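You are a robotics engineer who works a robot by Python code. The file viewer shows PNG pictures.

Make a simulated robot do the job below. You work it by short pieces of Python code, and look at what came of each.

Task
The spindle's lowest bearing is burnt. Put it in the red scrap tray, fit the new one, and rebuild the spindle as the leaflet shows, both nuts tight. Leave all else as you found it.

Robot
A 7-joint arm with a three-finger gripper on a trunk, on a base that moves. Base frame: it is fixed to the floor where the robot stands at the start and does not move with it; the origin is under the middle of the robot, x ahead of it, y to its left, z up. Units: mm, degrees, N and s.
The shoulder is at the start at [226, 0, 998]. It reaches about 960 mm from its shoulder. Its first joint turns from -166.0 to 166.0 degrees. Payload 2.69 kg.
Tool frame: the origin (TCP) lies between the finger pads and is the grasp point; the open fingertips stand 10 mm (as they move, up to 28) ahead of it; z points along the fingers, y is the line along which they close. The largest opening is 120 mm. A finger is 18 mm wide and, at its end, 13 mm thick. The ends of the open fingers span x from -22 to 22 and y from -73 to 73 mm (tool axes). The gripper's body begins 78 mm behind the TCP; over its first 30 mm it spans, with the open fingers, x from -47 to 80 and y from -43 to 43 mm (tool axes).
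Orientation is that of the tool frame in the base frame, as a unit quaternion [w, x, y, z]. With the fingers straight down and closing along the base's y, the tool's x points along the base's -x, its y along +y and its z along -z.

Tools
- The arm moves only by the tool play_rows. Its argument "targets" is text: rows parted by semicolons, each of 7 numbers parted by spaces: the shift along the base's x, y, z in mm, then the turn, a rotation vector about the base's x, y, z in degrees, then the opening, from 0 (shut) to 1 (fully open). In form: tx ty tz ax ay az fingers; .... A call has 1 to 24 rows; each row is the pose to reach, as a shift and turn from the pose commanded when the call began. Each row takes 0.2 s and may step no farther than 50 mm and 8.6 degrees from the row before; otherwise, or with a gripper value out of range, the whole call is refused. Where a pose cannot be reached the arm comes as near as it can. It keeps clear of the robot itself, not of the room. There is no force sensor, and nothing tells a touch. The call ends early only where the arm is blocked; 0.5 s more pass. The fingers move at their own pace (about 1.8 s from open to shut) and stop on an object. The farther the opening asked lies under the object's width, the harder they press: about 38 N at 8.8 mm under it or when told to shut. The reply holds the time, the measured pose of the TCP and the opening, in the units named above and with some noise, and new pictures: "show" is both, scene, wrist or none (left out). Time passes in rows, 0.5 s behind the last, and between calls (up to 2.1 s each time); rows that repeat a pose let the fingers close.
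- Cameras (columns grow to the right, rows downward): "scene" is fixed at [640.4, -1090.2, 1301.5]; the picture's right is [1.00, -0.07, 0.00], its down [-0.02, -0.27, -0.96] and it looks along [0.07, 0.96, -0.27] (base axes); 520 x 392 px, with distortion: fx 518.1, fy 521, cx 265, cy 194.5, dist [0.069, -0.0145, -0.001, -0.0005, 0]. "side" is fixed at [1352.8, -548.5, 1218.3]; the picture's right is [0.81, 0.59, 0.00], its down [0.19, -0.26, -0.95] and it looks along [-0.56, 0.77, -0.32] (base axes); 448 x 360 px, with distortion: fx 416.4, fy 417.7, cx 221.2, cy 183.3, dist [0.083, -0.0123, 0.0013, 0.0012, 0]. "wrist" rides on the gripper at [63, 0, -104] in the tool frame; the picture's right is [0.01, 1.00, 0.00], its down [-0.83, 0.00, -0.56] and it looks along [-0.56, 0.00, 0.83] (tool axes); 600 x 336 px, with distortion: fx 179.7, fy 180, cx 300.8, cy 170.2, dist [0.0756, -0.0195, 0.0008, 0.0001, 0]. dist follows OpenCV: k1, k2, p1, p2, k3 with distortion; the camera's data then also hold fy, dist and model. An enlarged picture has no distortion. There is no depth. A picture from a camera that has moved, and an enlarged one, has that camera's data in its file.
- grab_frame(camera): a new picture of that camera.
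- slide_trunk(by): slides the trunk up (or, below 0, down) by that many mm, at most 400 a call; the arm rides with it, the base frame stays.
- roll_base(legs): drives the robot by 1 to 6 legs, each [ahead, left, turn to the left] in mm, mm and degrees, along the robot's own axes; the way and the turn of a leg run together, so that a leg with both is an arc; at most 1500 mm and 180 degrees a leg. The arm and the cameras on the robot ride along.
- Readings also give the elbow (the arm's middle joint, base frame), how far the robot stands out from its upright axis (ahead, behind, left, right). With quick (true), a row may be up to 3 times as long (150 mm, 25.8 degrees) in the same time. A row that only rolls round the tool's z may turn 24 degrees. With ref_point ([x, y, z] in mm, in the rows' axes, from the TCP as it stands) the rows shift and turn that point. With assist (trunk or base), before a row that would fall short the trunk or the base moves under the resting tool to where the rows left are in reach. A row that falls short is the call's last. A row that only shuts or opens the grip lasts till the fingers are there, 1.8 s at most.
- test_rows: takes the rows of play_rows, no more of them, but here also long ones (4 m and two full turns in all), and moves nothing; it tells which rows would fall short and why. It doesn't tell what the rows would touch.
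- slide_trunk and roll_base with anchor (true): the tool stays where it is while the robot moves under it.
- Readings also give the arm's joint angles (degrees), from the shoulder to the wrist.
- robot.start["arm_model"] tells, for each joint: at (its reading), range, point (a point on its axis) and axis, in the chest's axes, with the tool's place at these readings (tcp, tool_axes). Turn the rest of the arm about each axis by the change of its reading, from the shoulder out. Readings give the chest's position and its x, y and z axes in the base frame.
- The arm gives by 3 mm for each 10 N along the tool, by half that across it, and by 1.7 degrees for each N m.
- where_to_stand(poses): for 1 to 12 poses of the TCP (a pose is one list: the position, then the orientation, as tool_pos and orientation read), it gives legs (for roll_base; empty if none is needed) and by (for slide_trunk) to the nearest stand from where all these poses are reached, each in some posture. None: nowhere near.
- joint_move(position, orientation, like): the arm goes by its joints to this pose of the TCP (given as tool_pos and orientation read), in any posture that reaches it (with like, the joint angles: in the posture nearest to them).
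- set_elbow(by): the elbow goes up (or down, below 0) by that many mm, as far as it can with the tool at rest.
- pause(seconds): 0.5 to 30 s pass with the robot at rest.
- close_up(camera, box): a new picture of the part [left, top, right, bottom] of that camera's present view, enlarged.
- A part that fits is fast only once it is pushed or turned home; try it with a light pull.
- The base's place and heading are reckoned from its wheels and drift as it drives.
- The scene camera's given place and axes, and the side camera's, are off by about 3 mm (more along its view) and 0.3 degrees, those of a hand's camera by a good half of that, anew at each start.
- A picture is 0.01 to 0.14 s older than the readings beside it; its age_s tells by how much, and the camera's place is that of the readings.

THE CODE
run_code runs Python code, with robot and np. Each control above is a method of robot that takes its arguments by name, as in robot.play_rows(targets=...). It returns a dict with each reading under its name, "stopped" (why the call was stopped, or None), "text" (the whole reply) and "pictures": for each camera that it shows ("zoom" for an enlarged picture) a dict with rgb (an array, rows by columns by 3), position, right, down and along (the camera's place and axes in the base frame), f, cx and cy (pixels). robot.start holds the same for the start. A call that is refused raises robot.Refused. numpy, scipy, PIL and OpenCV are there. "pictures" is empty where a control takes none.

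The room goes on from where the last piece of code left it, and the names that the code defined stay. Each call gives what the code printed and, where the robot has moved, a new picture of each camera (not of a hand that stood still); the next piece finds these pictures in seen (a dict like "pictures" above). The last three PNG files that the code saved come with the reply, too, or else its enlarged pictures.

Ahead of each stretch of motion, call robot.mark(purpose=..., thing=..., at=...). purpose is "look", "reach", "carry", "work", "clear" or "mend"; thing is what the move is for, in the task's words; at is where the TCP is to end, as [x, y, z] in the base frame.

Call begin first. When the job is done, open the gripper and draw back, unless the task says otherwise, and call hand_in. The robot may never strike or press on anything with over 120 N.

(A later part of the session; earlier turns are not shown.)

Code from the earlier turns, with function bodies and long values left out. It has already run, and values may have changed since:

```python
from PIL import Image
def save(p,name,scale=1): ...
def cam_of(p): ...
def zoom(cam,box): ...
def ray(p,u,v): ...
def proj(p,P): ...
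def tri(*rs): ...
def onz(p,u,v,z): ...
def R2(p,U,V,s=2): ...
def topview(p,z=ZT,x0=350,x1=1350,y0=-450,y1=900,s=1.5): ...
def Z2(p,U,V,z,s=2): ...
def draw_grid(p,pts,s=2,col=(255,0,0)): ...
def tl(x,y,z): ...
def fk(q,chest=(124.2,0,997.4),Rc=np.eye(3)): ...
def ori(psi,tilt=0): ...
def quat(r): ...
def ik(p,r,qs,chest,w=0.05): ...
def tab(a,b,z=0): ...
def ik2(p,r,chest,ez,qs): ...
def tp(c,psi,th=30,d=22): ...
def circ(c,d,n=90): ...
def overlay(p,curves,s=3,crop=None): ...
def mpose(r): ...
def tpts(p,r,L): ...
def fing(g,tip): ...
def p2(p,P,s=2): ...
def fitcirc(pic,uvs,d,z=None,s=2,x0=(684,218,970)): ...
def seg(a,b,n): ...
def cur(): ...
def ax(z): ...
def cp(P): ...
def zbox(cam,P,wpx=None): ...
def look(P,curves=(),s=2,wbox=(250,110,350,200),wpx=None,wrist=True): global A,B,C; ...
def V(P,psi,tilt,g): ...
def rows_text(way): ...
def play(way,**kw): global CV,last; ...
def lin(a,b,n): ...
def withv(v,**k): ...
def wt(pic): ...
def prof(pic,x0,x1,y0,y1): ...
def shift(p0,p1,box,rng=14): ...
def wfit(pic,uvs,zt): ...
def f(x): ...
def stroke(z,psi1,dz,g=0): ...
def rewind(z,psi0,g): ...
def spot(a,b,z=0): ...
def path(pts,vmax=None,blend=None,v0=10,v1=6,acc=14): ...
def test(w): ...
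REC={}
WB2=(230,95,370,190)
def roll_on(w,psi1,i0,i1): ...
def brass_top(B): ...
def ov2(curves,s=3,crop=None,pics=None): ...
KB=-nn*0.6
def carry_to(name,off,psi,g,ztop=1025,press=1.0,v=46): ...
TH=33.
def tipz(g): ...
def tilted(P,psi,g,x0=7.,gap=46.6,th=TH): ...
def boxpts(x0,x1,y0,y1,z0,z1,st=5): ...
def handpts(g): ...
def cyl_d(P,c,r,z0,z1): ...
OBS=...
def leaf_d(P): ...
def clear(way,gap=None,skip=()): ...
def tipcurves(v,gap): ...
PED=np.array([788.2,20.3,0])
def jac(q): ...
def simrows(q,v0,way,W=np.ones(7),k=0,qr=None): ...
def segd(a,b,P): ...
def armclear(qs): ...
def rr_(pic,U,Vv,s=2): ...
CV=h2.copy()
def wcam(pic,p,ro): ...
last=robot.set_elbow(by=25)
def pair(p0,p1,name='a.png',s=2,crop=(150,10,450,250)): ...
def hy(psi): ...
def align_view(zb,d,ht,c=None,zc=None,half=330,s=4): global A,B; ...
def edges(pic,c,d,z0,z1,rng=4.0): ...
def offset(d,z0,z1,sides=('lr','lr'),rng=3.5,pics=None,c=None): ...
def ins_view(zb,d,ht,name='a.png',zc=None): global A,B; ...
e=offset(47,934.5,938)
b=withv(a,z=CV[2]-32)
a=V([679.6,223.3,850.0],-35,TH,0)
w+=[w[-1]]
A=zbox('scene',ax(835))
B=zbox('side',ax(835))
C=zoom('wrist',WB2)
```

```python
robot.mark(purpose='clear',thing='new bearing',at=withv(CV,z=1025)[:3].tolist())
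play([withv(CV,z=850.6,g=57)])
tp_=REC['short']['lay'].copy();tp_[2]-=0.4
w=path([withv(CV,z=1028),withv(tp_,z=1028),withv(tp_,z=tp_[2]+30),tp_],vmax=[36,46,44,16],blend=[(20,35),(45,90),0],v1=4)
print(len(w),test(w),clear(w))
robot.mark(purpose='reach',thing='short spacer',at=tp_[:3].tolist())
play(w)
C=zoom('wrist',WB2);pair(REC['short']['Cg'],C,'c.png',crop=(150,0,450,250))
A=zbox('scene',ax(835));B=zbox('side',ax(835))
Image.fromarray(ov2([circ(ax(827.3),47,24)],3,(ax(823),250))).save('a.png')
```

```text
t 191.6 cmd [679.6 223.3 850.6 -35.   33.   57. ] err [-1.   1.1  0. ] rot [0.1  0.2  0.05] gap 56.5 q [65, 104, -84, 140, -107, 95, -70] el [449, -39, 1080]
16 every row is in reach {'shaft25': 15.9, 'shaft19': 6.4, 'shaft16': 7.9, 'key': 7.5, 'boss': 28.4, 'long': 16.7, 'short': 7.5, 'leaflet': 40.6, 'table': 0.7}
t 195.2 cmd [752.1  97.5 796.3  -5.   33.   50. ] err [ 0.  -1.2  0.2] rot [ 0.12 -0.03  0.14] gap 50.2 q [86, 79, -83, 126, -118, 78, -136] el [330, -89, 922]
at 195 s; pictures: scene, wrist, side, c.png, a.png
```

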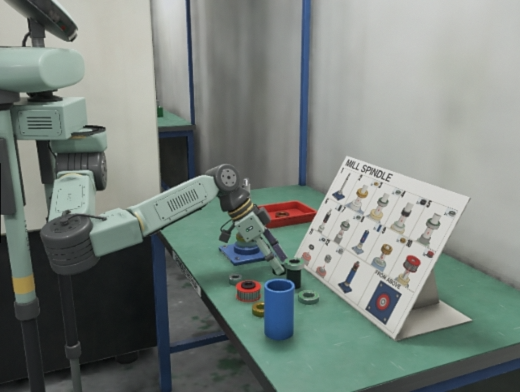

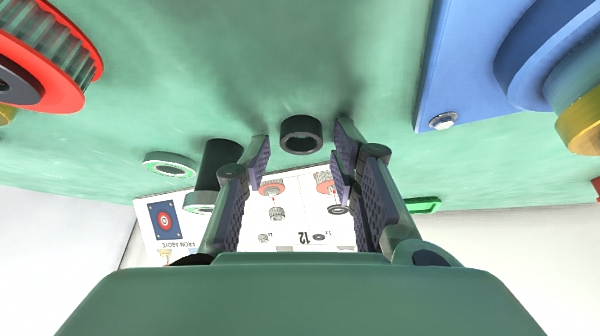

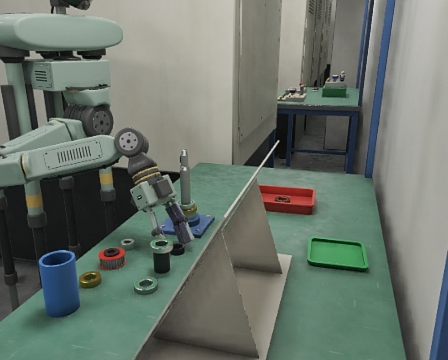

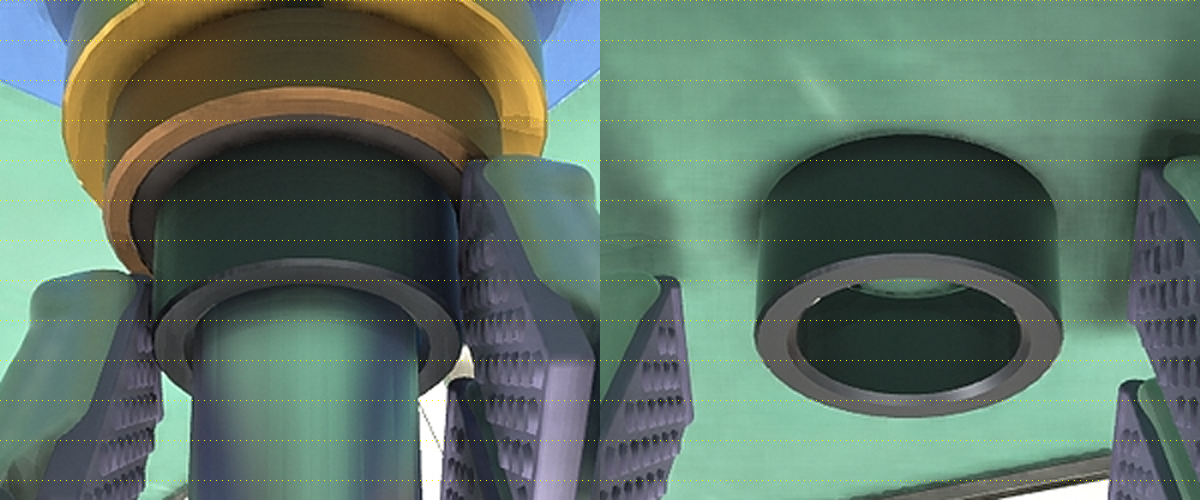

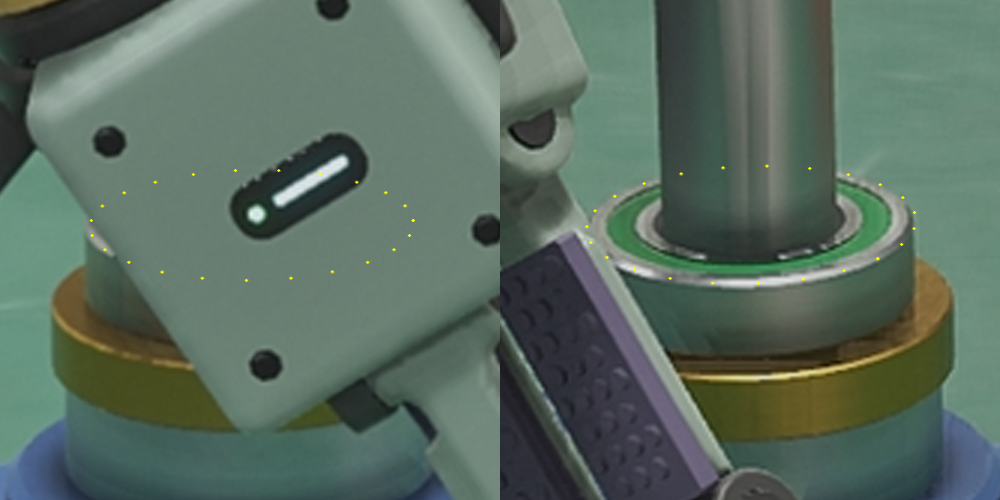

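```python
hv=REC['short']['cv'].copy();hv[:3]+=[0.3,0.1,-2]
robot.mark(purpose='carry',thing='short spacer',at=REC['short']['grip'][:3].tolist())
play([withv(CV,g=0)])
Cg=zoom('wrist',WB2);assert 33<last['finger_gap']<36.5
w=path([withv(CV,z=1028),withv(hv,z=1028),hv],vmax=[42,42,12],blend=[(90,45),(35,8)],v0=6,v1=5,acc=11)
print(len(w),test(w),clear(w,35))
play(w)
align_view(977,35,16);e=offset(35,979,984)
C=zoom('wrist',WB2);pair(REC['short']['C'],C,'c.png',crop=(150,0,450,250))
```

```text
t 196.2 cmd [752.1  97.5 796.3  -5.   33.    0. ] err [-0.1 -1.3  0.3] rot [ 0.12 -0.03  0.14] gap 34.5 q [86, 79, -83, 126, -118, 78, -136] el [331, -92, 922]
13 every row is in reach {'shaft19': 23.8, 'shaft16': 13.4, 'key': 30.6, 'long': 23.2, 'short': 0.0, 'leaflet': 44.1, 'table': 2.8}
t 199.3 cmd [ 678.9  223.7 1012.   -35.    33.     0. ] err [ 0.6  0.  -0.4] rot [0.   0.   0.17] gap 34.5 q [66, 112, -60, 128, -87, 104, -81] el [429, -27, 1142]
  A [-1.72  4.79  1.41 44.43]
  B [  0.72 115.37   0.51  42.97]
  offset from the shaft [0.31 1.26]
at 199 s; pictures: scene, wrist, side, a.png, c.png
```

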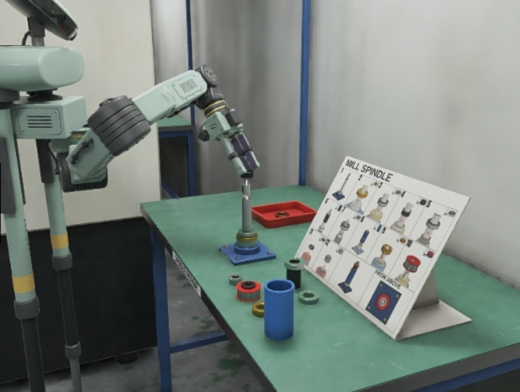

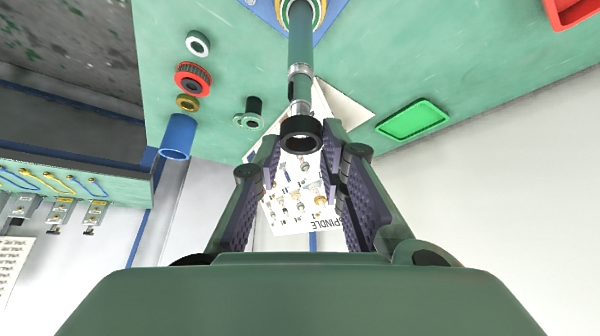

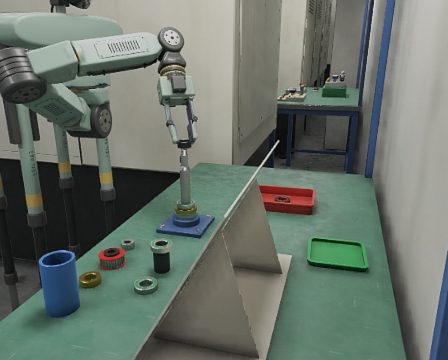

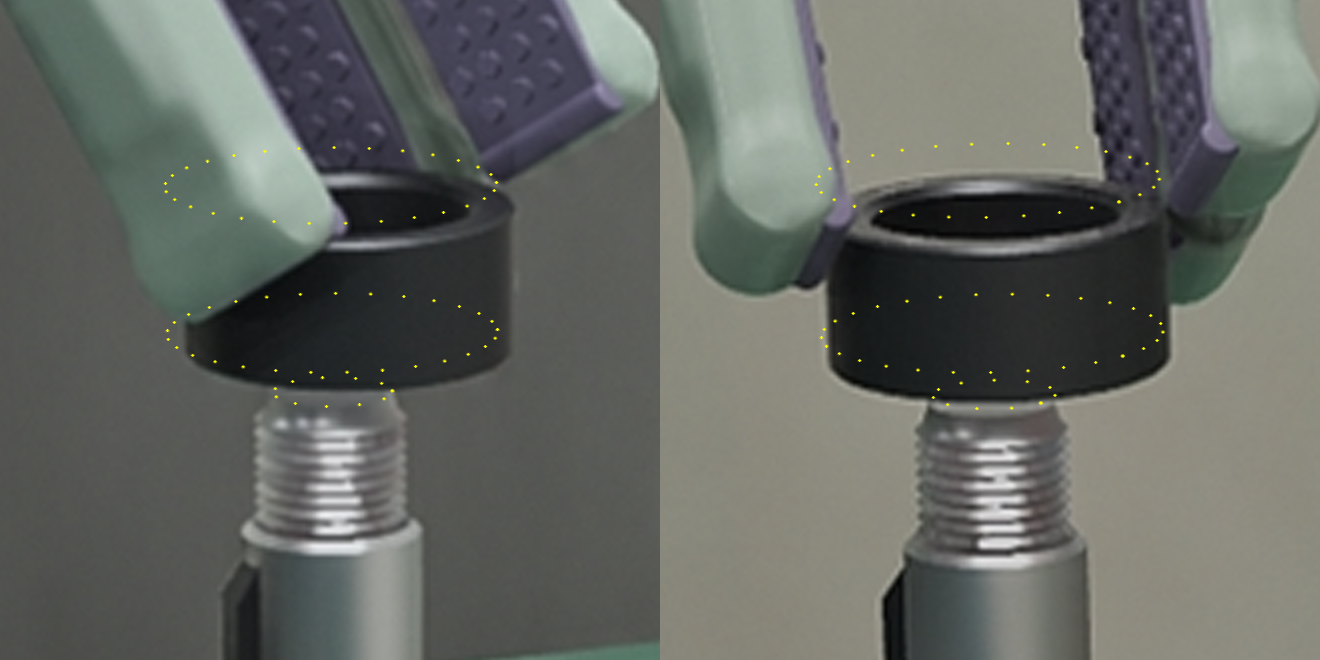

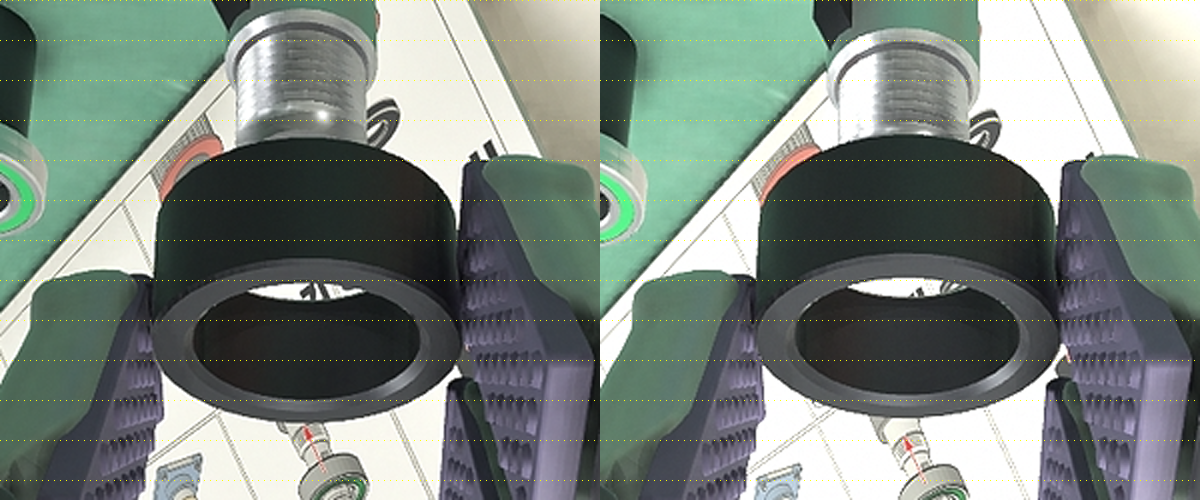

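```python
def thread_down(e,dz,bias=0.5):
    a=CV.copy();a[:3]+=-np.array(e,float)+bias*KB;a[2]-=7
    play(path([a,withv(a,z=CV[2]-dz)],vmax=[8,14],blend=[3],v0=6,v1=6))
thread_down([2.0,-0.6,0],41)
ins_view(933,35,16);e=offset(35,935.5,939,sides=('r','lr'))
C=zoom('wrist',WB2);pair(REC['short']['C'],C,'c.png',crop=(150,0,450,250))
```

```text
t 200.4 cmd [676.6 224.2 971.  -35.   33.    0. ] err [-0.7 -0.1  0.9] rot [0.   0.   0.17] gap 34.5 q [67, 110, -65, 132, -91, 102, -78] el [428, -32, 1128]
  A [-1.12 34.22 -1.5  69.09]
  B [ -1.87 160.99  -1.92 145.75]
  offset from the shaft [-1.1  -0.93]
at 200 s; pictures: scene, wrist, side, a.png, c.png
```

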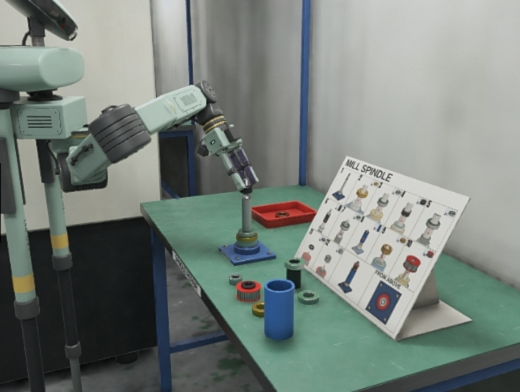

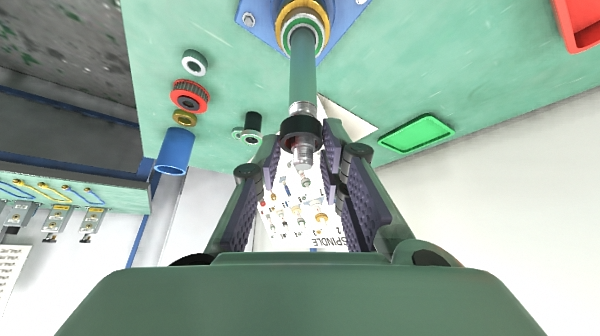

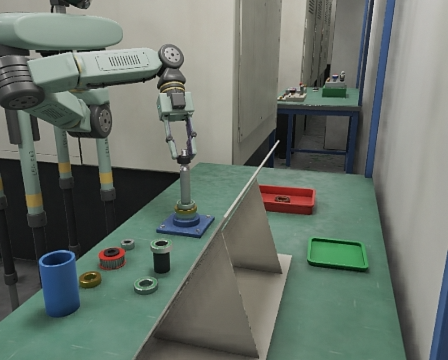

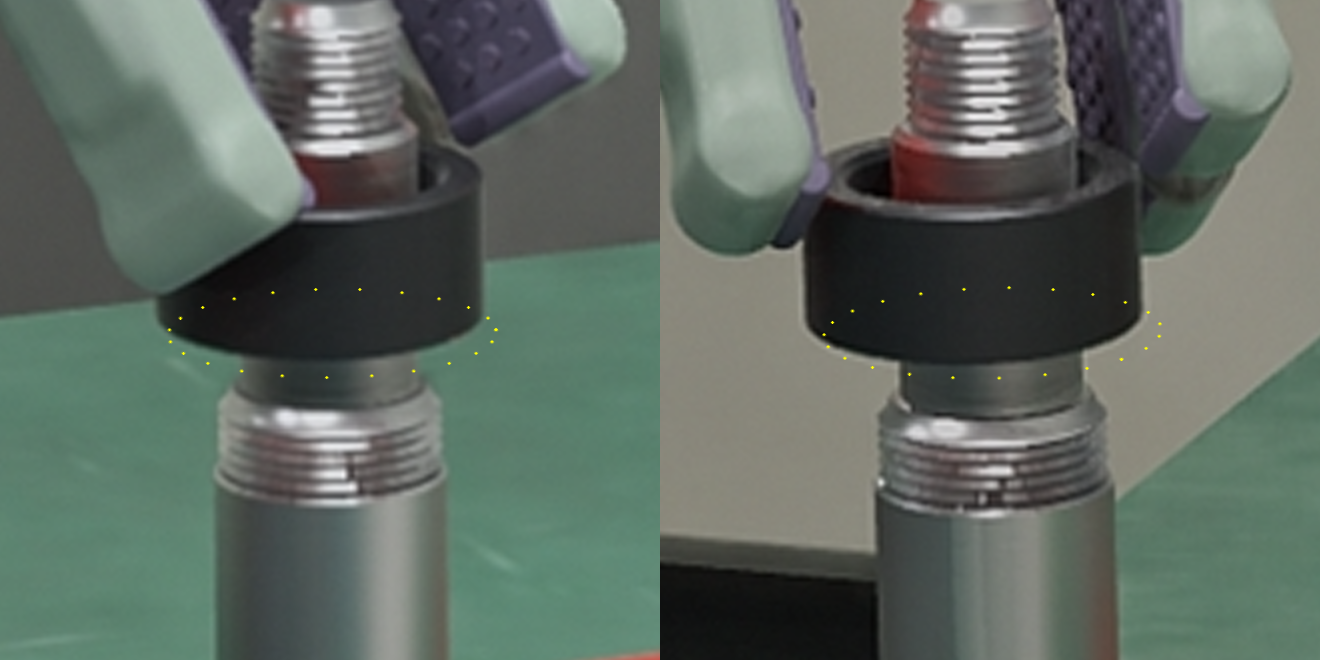

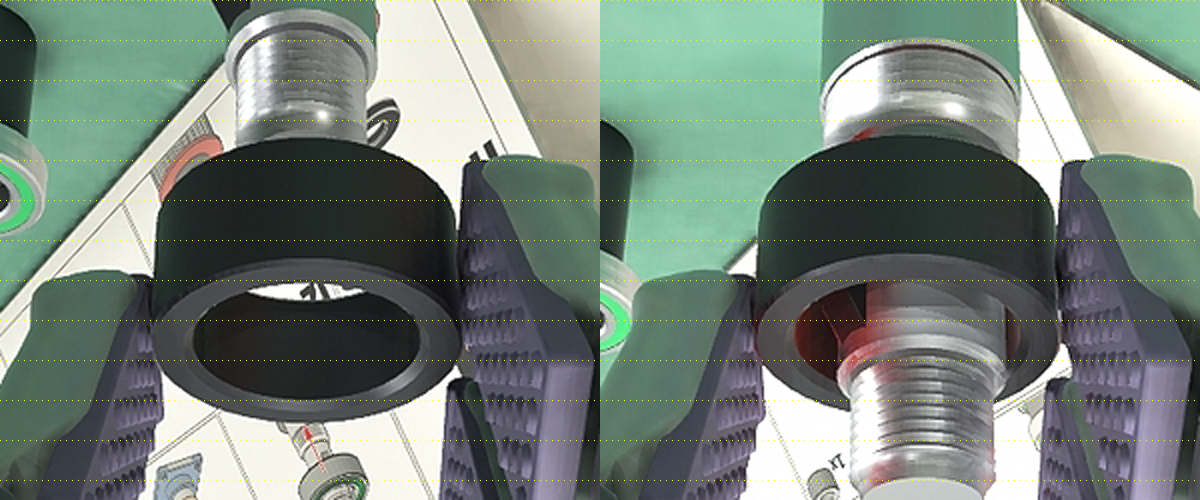

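```python
def slide_home(xy1,xy2,zseat,slow=24):
    a=CV.copy();a[:2]=xy1;a[2]-=2
    b=withv(a,z=CV[2]-slow);c=withv(b,x=xy2[0],y=xy2[1],z=zseat)
    w=path([a,b,c],vmax=[4,7,15],v0=3,v1=3);w+=[w[-1]]
    return play(w)
slide_home([677.6,225.0],[677.3,224.7],863.2)
A=zbox('scene',ax(845));B=zbox('side',ax(845))
Image.fromarray(ov2([circ(ax(843.3),35,24)],5,(ax(835),400))).save('a.png')
C=zoom('wrist',WB2);pair(REC['short']['Cg'],C,'c.png',crop=(150,0,450,250))
```

```text
t 202.7 cmd [677.3 224.7 863.2 -35.   33.    0. ] err [-0.1  0.5  2. ] rot [-0.18 -0.2   0.13] gap 34.5 q [65, 105, -81, 140, -105, 96, -70] el [447, -37, 1088]
at 203 s; pictures: scene, wrist, side, a.png, c.png
```

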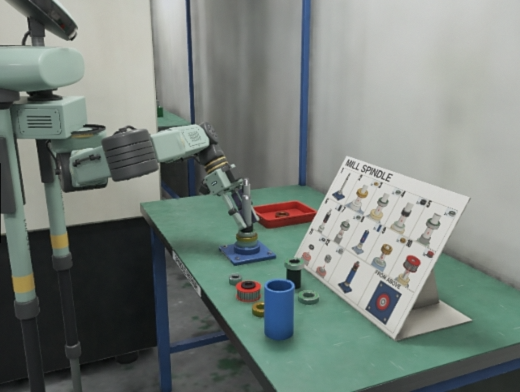

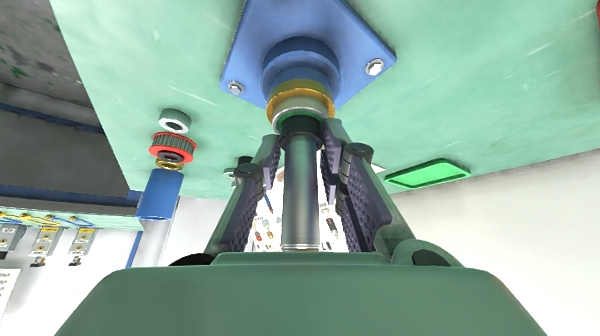

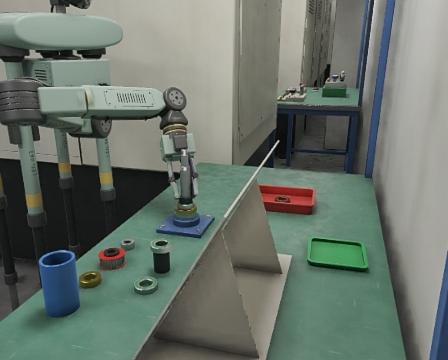

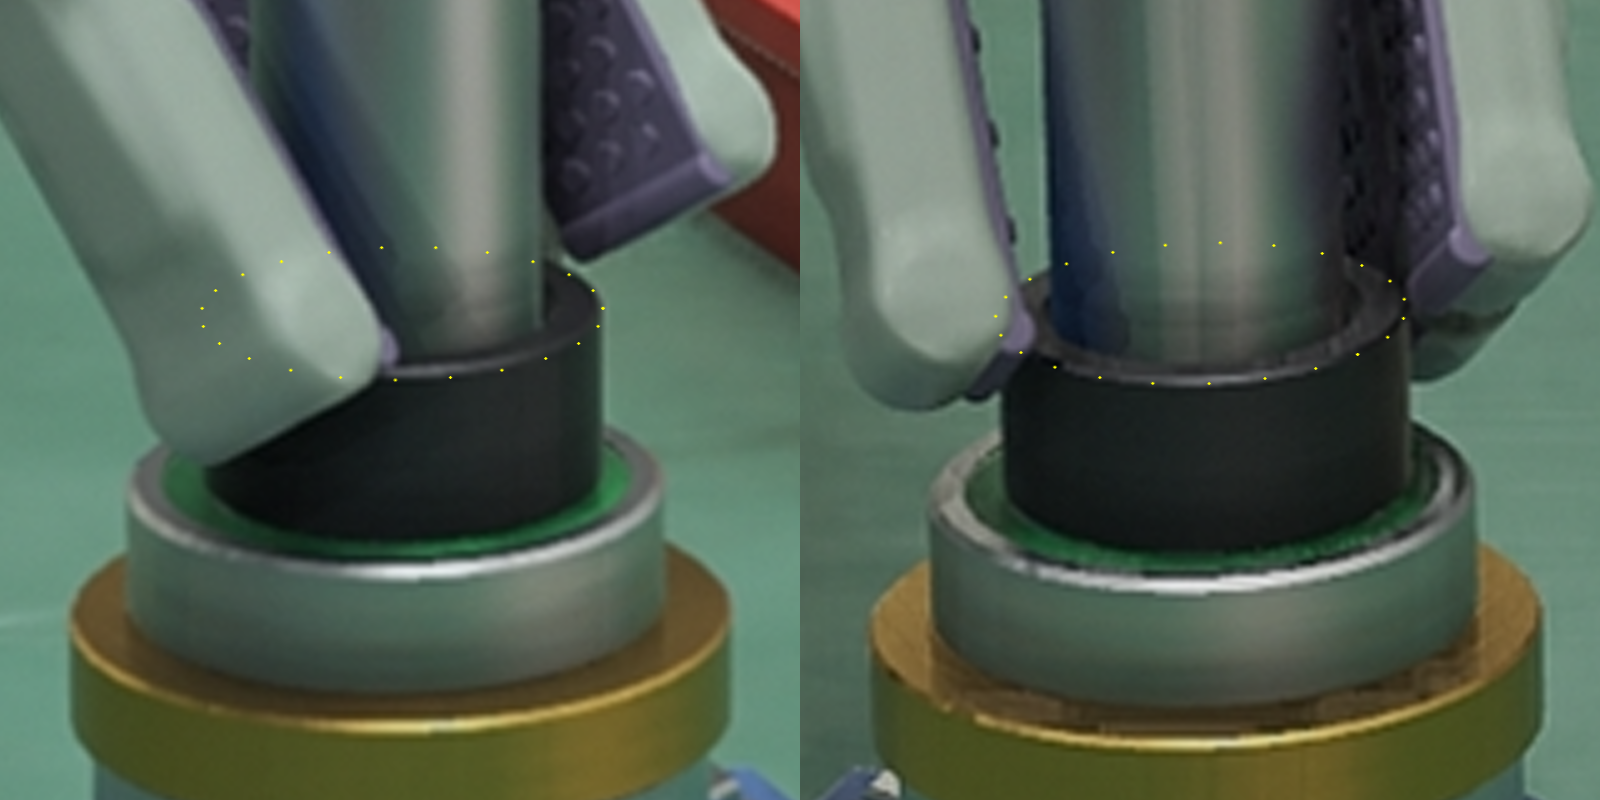

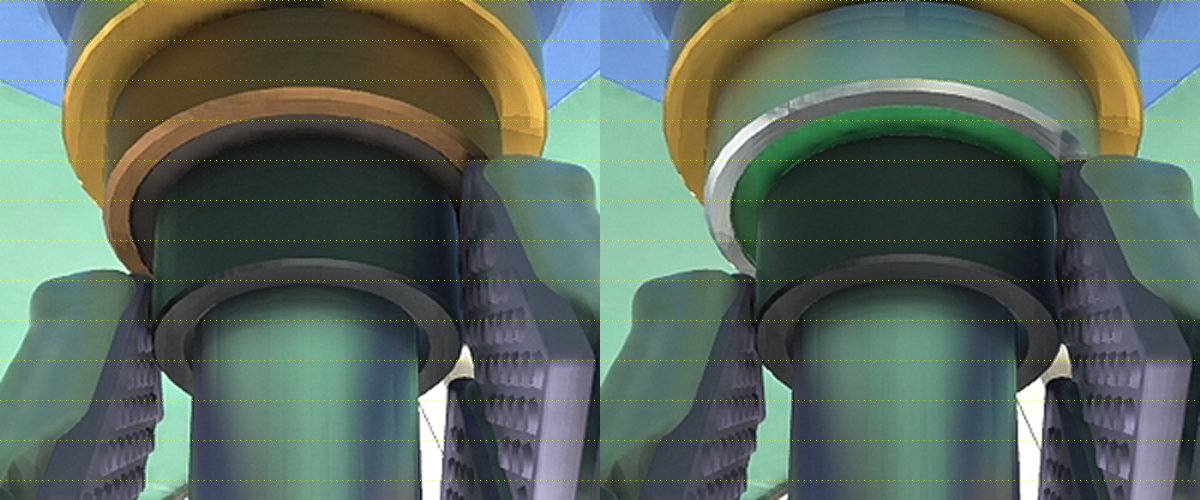

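```python
del OBS['short']
robot.mark(purpose='clear',thing='short spacer',at=withv(CV,z=1025)[:3].tolist())
play([withv(CV,z=864.8),withv(CV,z=864.8,g=50)])
tp_=REC['b2']['lay'].copy();tp_[2]+=1.0
w=path([withv(CV,z=1028,g=60),withv(tp_,z=1028),withv(tp_,z=tp_[2]+30),tp_],vmax=[36,46,44,16],blend=[(20,35),(80,90),0],v1=4)
print(len(w),test(w),clear(w))
robot.mark(purpose='reach',thing='middle bearing',at=tp_[:3].tolist())
play(w)
C=zoom('wrist',WB2);pair(REC['b2']['Cg'],C,'c.png',crop=(150,0,450,250))
A=zbox('scene',PED+[0,0,815]);B=zbox('side',PED+[0,0,815])
Image.fromarray(ov2([],3,(PED+[0,0,815],330))).save('a.png')
```

```text
t 203.5 cmd [677.3 224.7 864.8 -35.   33.   50. ] err [-0.1  0.6  0.3] rot [-0.18 -0.2   0.13] gap 50.0 q [65, 105, -81, 140, -105, 96, -70] el [447, -37, 1088]
16 every row is in reach {'shaft25': 12.3, 'shaft19': 13.6, 'shaft16': 10.5, 'key': 15.9, 'boss': 42.0, 'long': 7.5}
t 207.1 cmd [779.6  23.4 839.6 -20.   33.   62. ] err [-0.3  0.8  0.2] rot [ 0.06 -0.16 -0.15] gap 61.5 q [84, 86, -79, 116, -115, 81, -128] el [342, -94, 965]
at 207 s; pictures: scene, wrist, side, c.png, a.png
```

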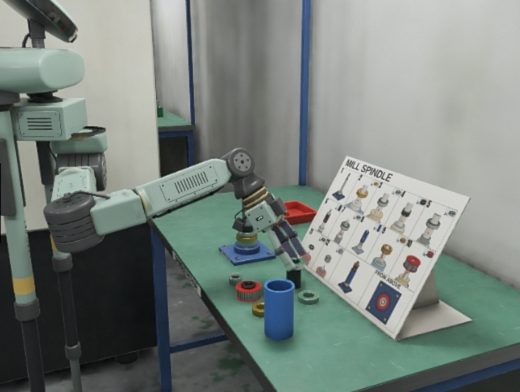

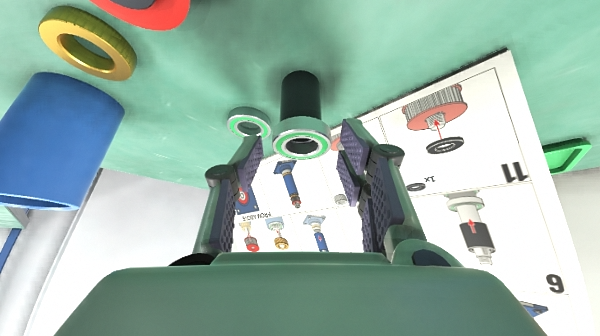

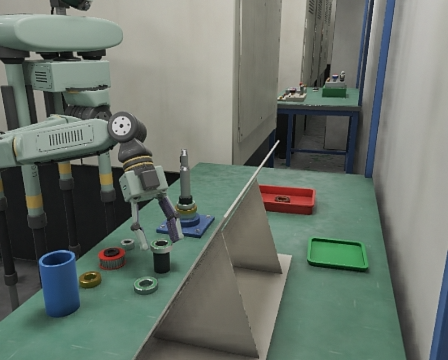

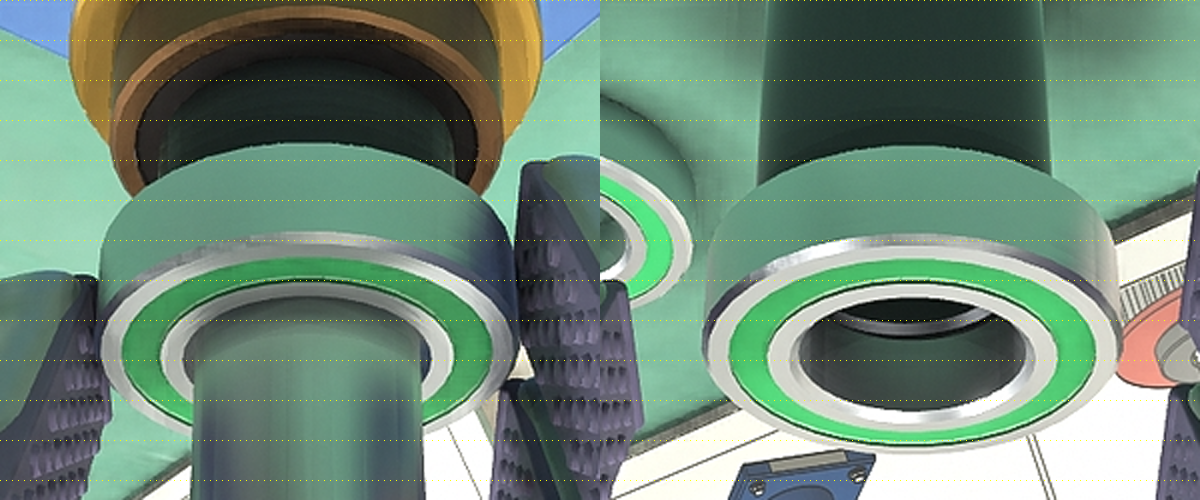

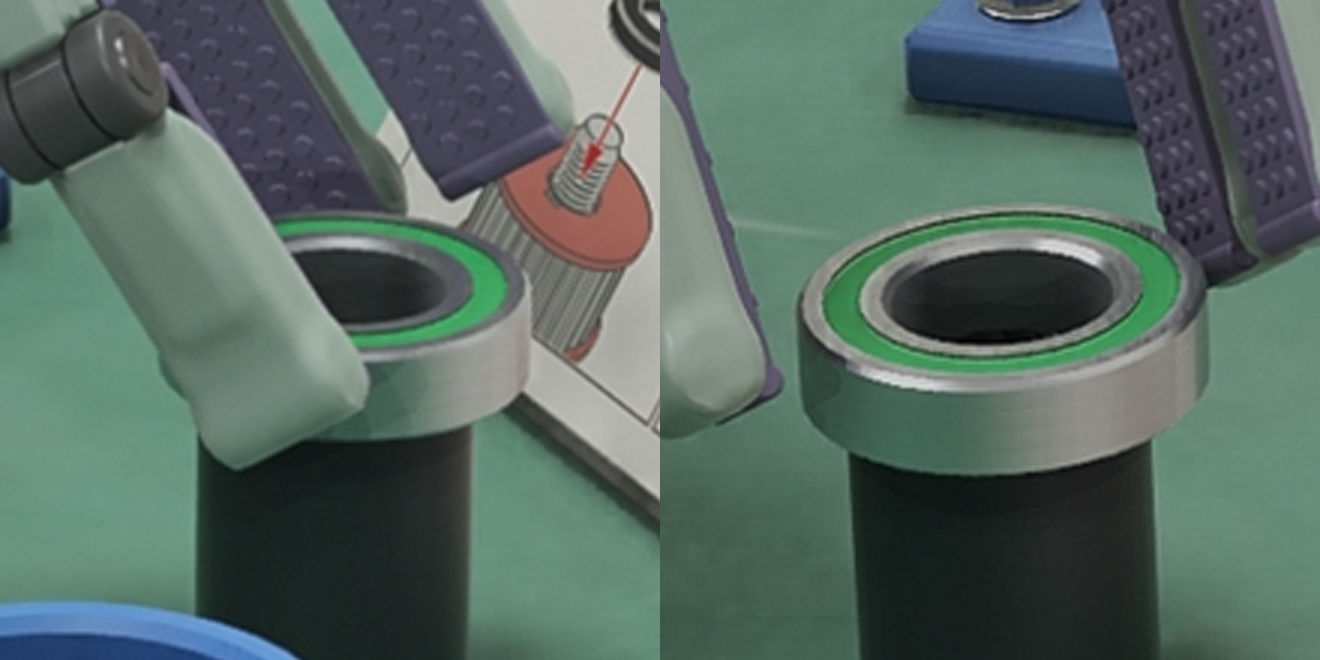

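```python
hv=REC['b2']['cv'].copy();hv[:3]+=[0,0.3,-1]
robot.mark(purpose='carry',thing='middle bearing',at=REC['b2']['grip'][:3].tolist())
play([withv(CV,g=0)]);assert 45<last['finger_gap']<47.8
w=path([withv(CV,z=1022),withv(hv,z=1022),hv],vmax=[42,42,12],blend=[(100,80),(35,8)],v0=6,v1=5,acc=11)
print(len(w),test(w),clear(w,46))
play(w)
align_view(977,47,12);e=offset(47,979,983,sides=('r','lr'))
C=zoom('wrist',WB2);pair(REC['b2']['C'],C,'c.png',crop=(150,0,450,250))
```

```text
t 208.1 cmd [779.6  23.4 839.6 -20.   33.    0. ] err [-0.5  0.7  0.7] rot [ 0.13 -0.18 -0.01] gap 46.4 q [84, 86, -79, 116, -115, 81, -128] el [342, -94, 965]
13 every row is in reach {'shaft25': 44.5, 'shaft19': 22.7, 'shaft16': 15.3, 'key': 27.5, 'long': -0.5}
t 211.2 cmd [ 678.7  223.7 1006.4  -35.    33.     0. ] err [-0.9  0.5  1.2] rot [ 0.13 -0.07  0.06] gap 46.4 q [66, 112, -60, 129, -88, 104, -81] el [430, -26, 1138]
  A [-2.79 16.15  0.38 79.48]
  B [-3.01 15.97 -2.59 31.31]
  offset from the shaft [ 0.67 -4.31]
at 211 s; pictures: scene, wrist, side, a.png, c.png
```

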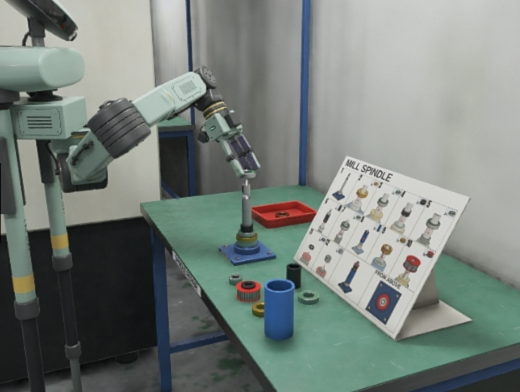

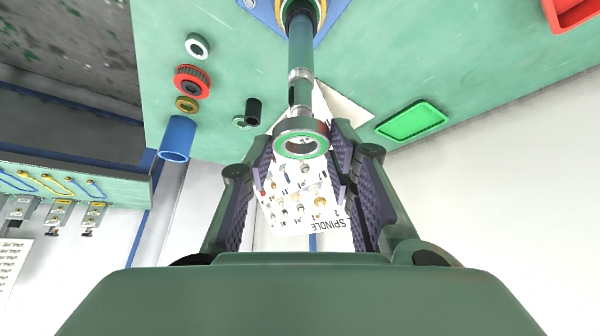

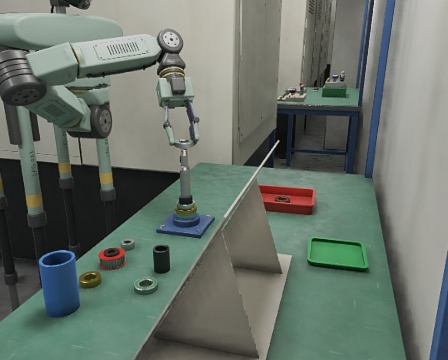

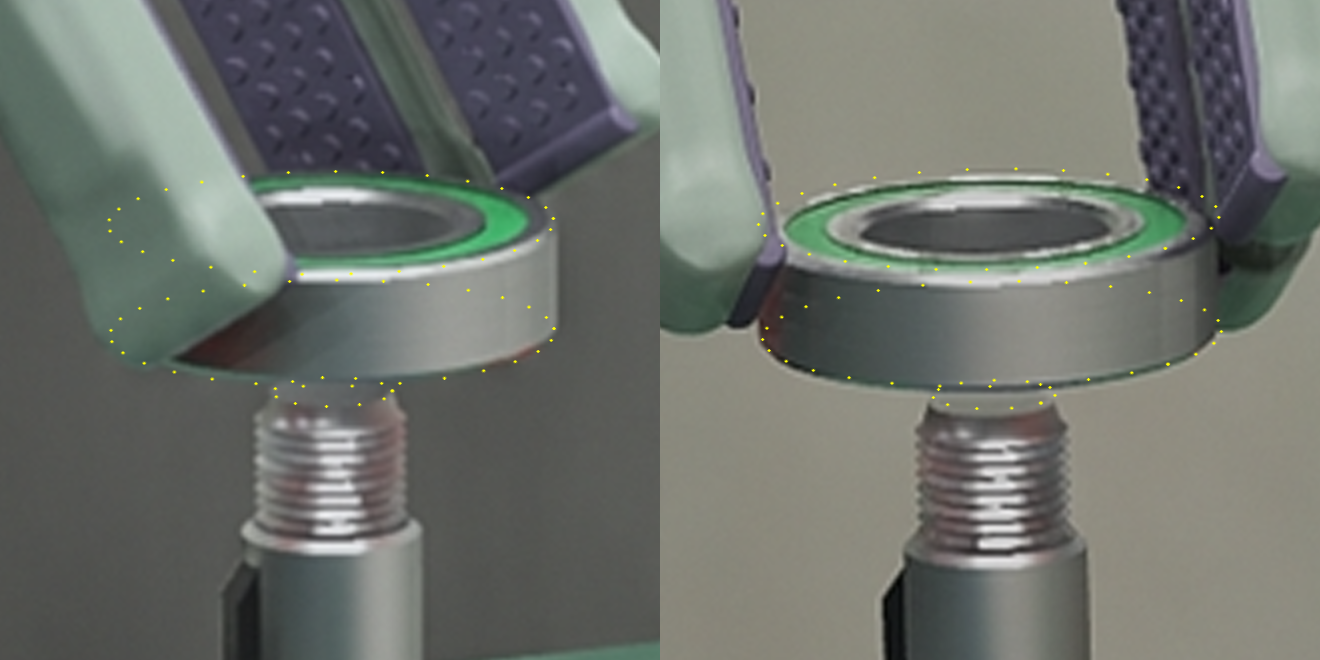

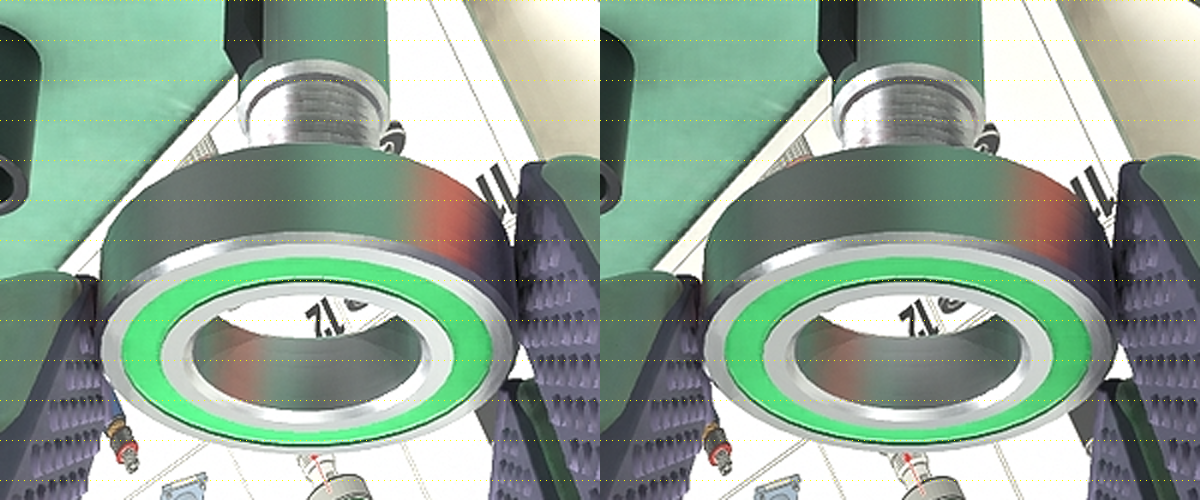

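```python
thread_down([1.0,-0.85,0],43)
ins_view(933,47,12)
C=zoom('wrist',WB2);pair(REC['b2']['C'],C,'c.png',crop=(150,0,450,250))
```

```text
t 212.5 cmd [677.5 224.5 963.4 -35.   33.    0. ] err [-0.7 -0.3  0.7] rot [ 0.13 -0.07  0.06] gap 46.4 q [67, 109, -66, 133, -92, 102, -78] el [433, -34, 1121]
at 212 s; pictures: scene, wrist, side, a.png, c.png
```

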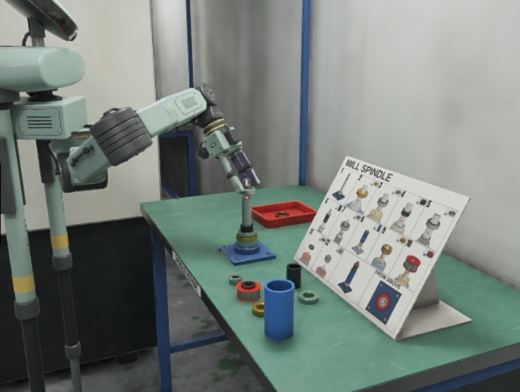

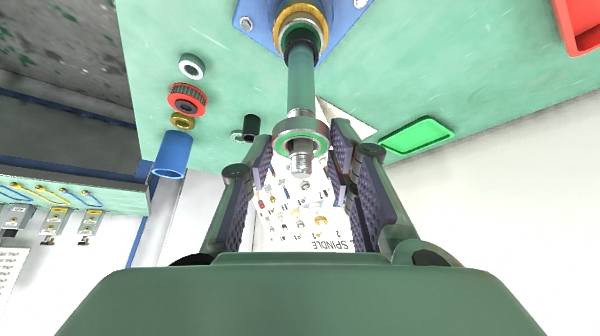

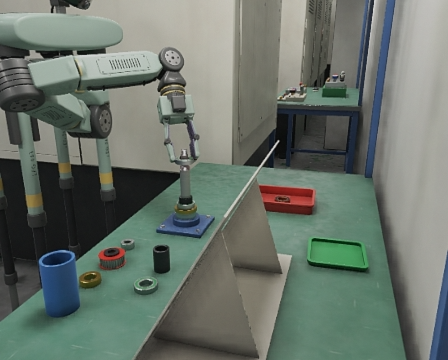

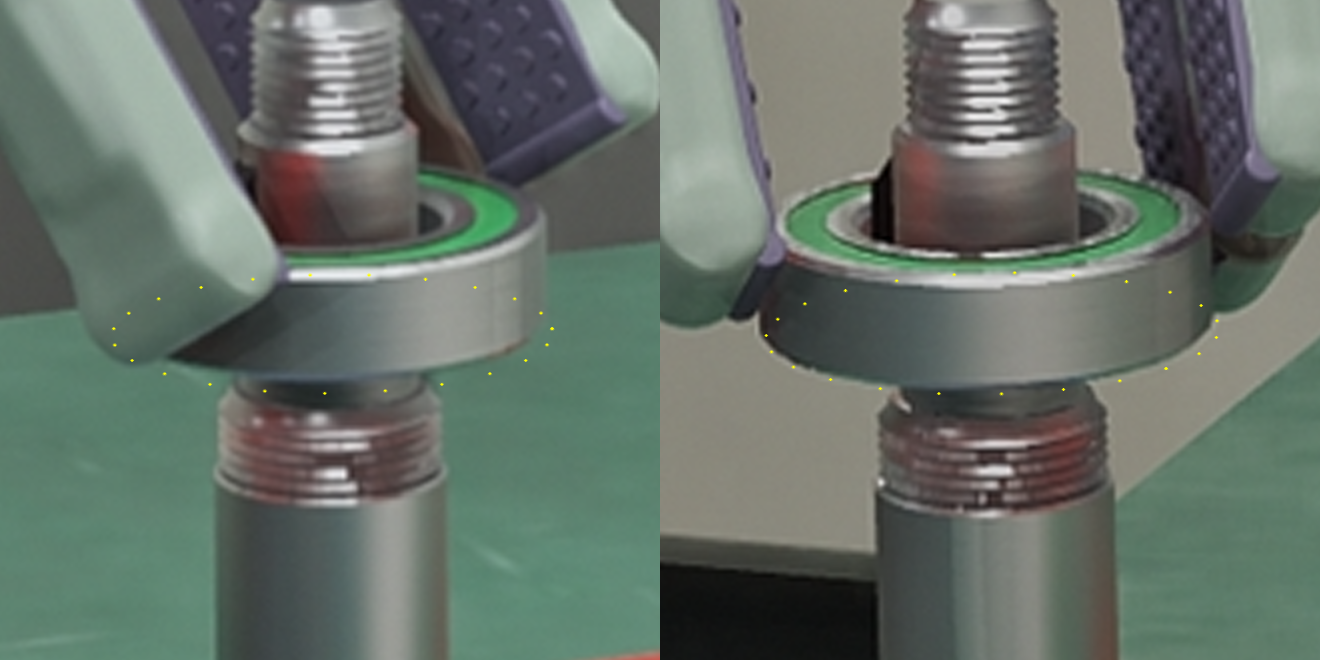

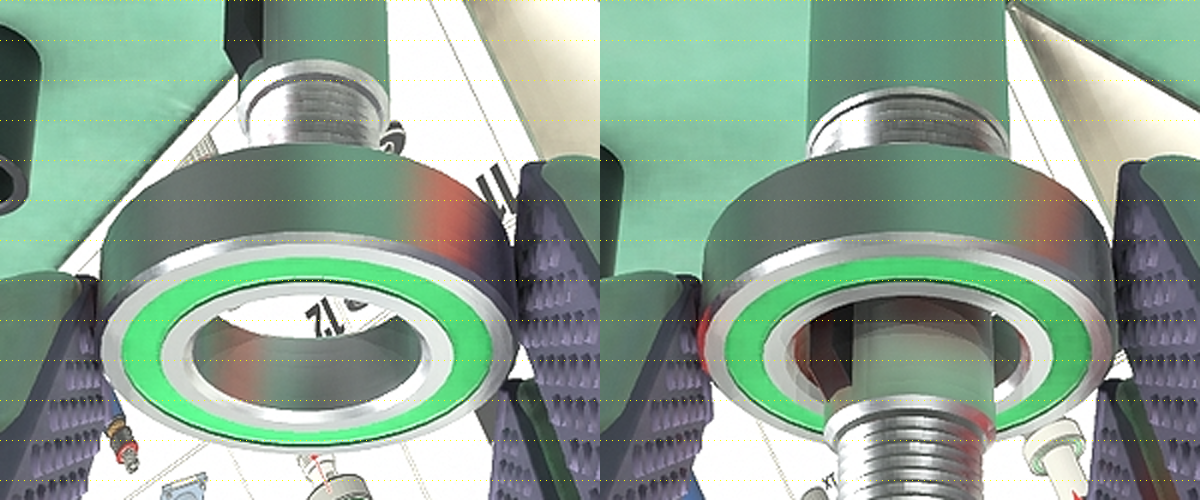

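```python
slide_home([677.7,224.5],[677.4,224.5],872.2)
A=zbox('scene',ax(855));B=zbox('side',ax(855))
Image.fromarray(ov2([circ(ax(855.3),47,24)],5,(ax(850),400))).save('a.png')
C=zoom('wrist',WB2);pair(REC['b2']['Cg'],C,'c.png',crop=(150,0,450,250))
```

```text
t 214.5 cmd [677.4 224.5 872.2 -35.   33.    0. ] err [-0.4 -0.7  2.3] rot [ 0.21 -0.44  0.26] gap 46.4 q [66, 104, -80, 139, -104, 97, -71] el [445, -42, 1090]
at 215 s; pictures: scene, wrist, side, a.png, c.png
```

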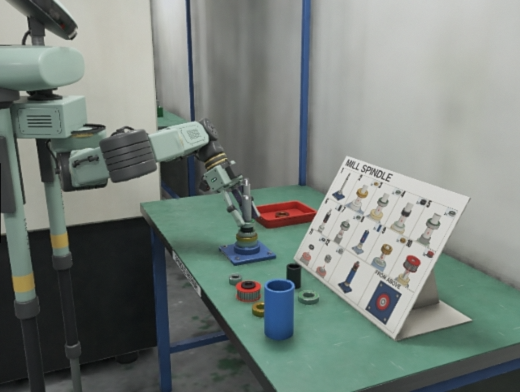

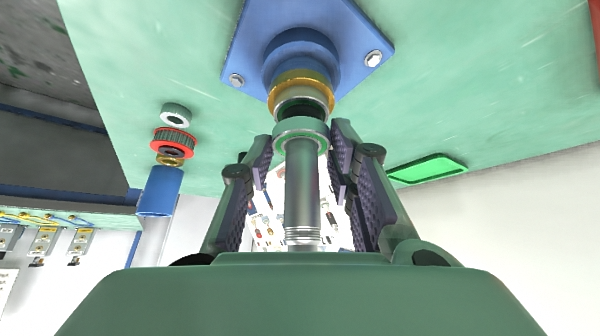

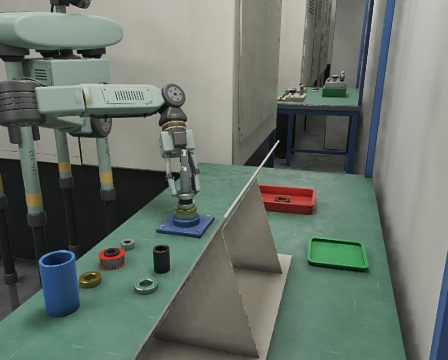

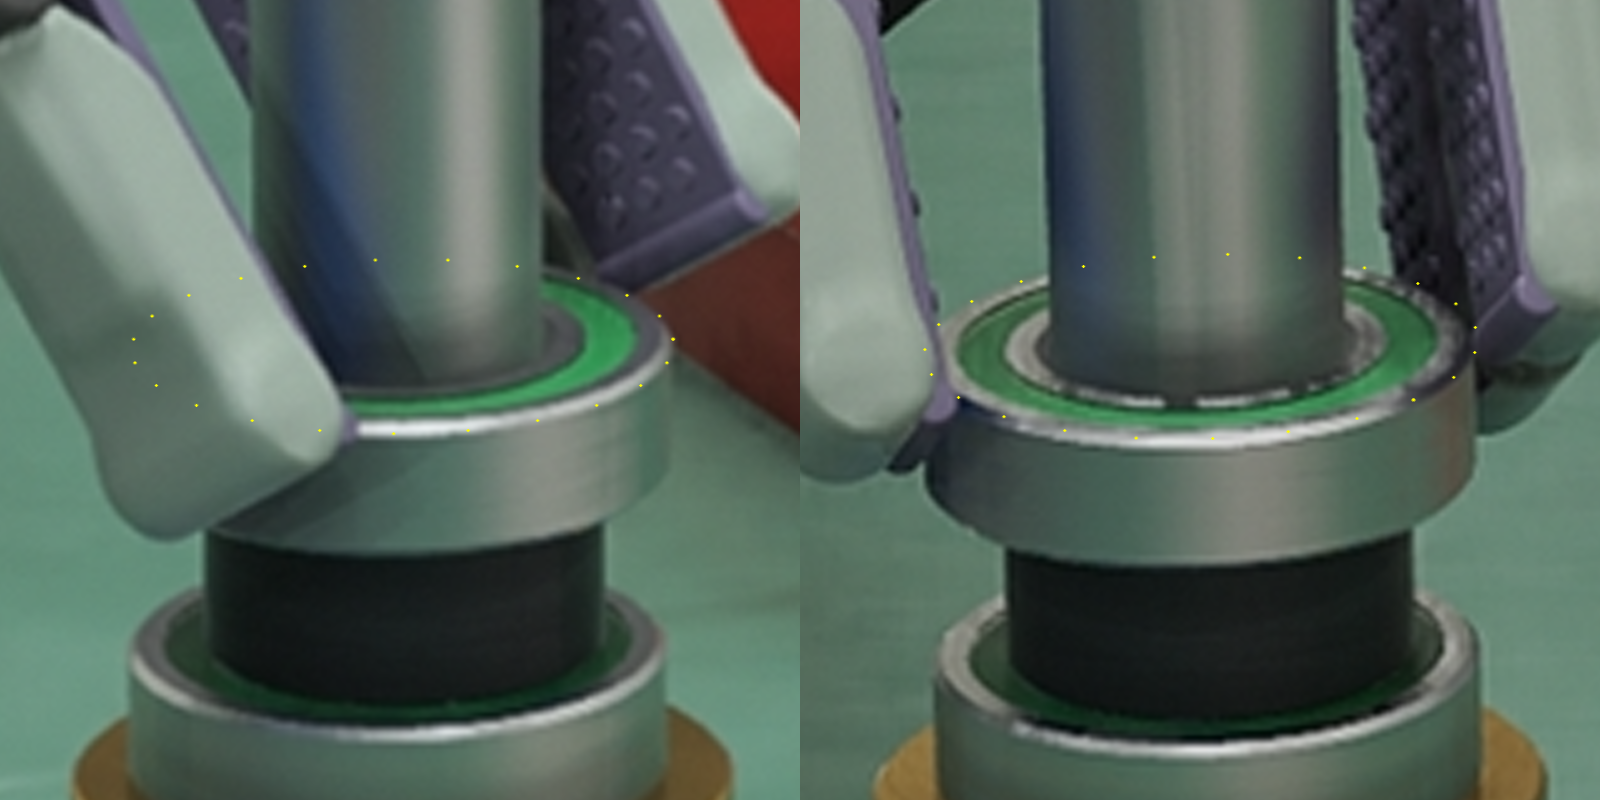

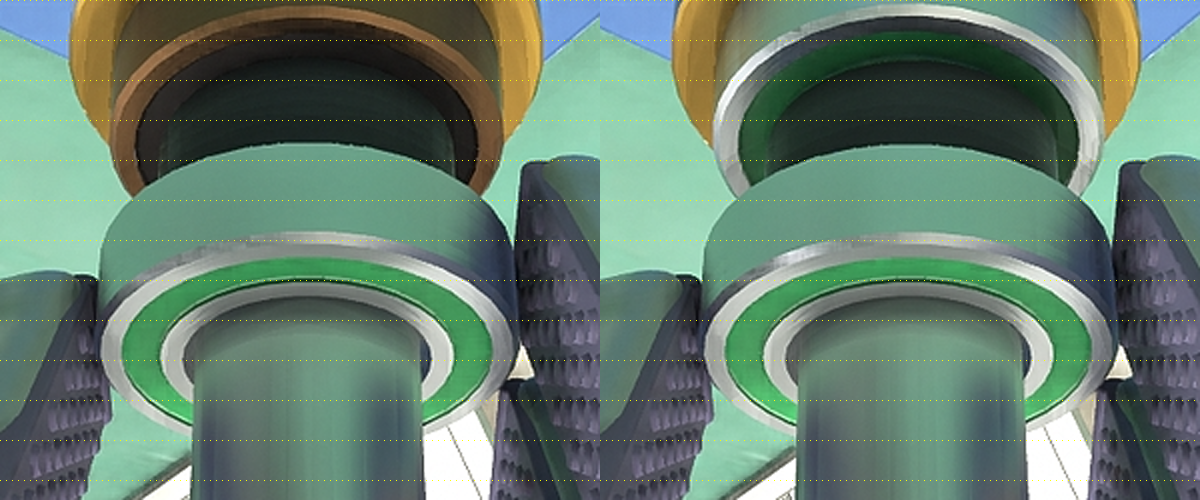

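```python
OBS['long']=(PED,17.5,760,811)
robot.mark(purpose='clear',thing='middle bearing',at=withv(CV,z=1025)[:3].tolist())
play([withv(CV,z=873.5,g=61)])
tp_=V([787.3,20.0,811.0],-40,0,51)
w=path([withv(CV,z=1025),V([745,105,1020],-38,15,56),withv(tp_,z=900,g=52),tp_],vmax=[36,46,46,30],blend=[(20,40),(50,60),(60,45)],v1=5)
print(len(w),test(w),clear(w))
robot.mark(purpose='reach',thing='long spacer',at=tp_[:3].tolist())
play(w)
C=zoom('wrist',WB2);pair(REC['long']['Cg'],C,'c.png',crop=(150,50,450,320))
```

```text
t 215.3 cmd [677.4 224.5 873.5 -35.   33.   61. ] err [ 0.4 -0.4  0.6] rot [-0.21  0.18  0.2 ] gap 61.2 q [65, 104, -80, 139, -104, 97, -72] el [444, -40, 1088]
15 every row is in reach {'shaft25': 17.6, 'shaft19': 20.6, 'shaft16': 10.7, 'key': 20.1, 'long': 7.4, 'b3': 33.2, 'leaflet': 35.1, 'table': 23.0}
t 218.7 cmd [787.3  20.  811.  -40.    0.   51. ] err [0.2 1.  0.1] rot [-0.28  0.23 -0.13] gap 50.9 q [68, 96, -88, 86, -84, 93, -122] el [435, -58, 1027]
at 219 s; pictures: scene, wrist, side, c.png
```

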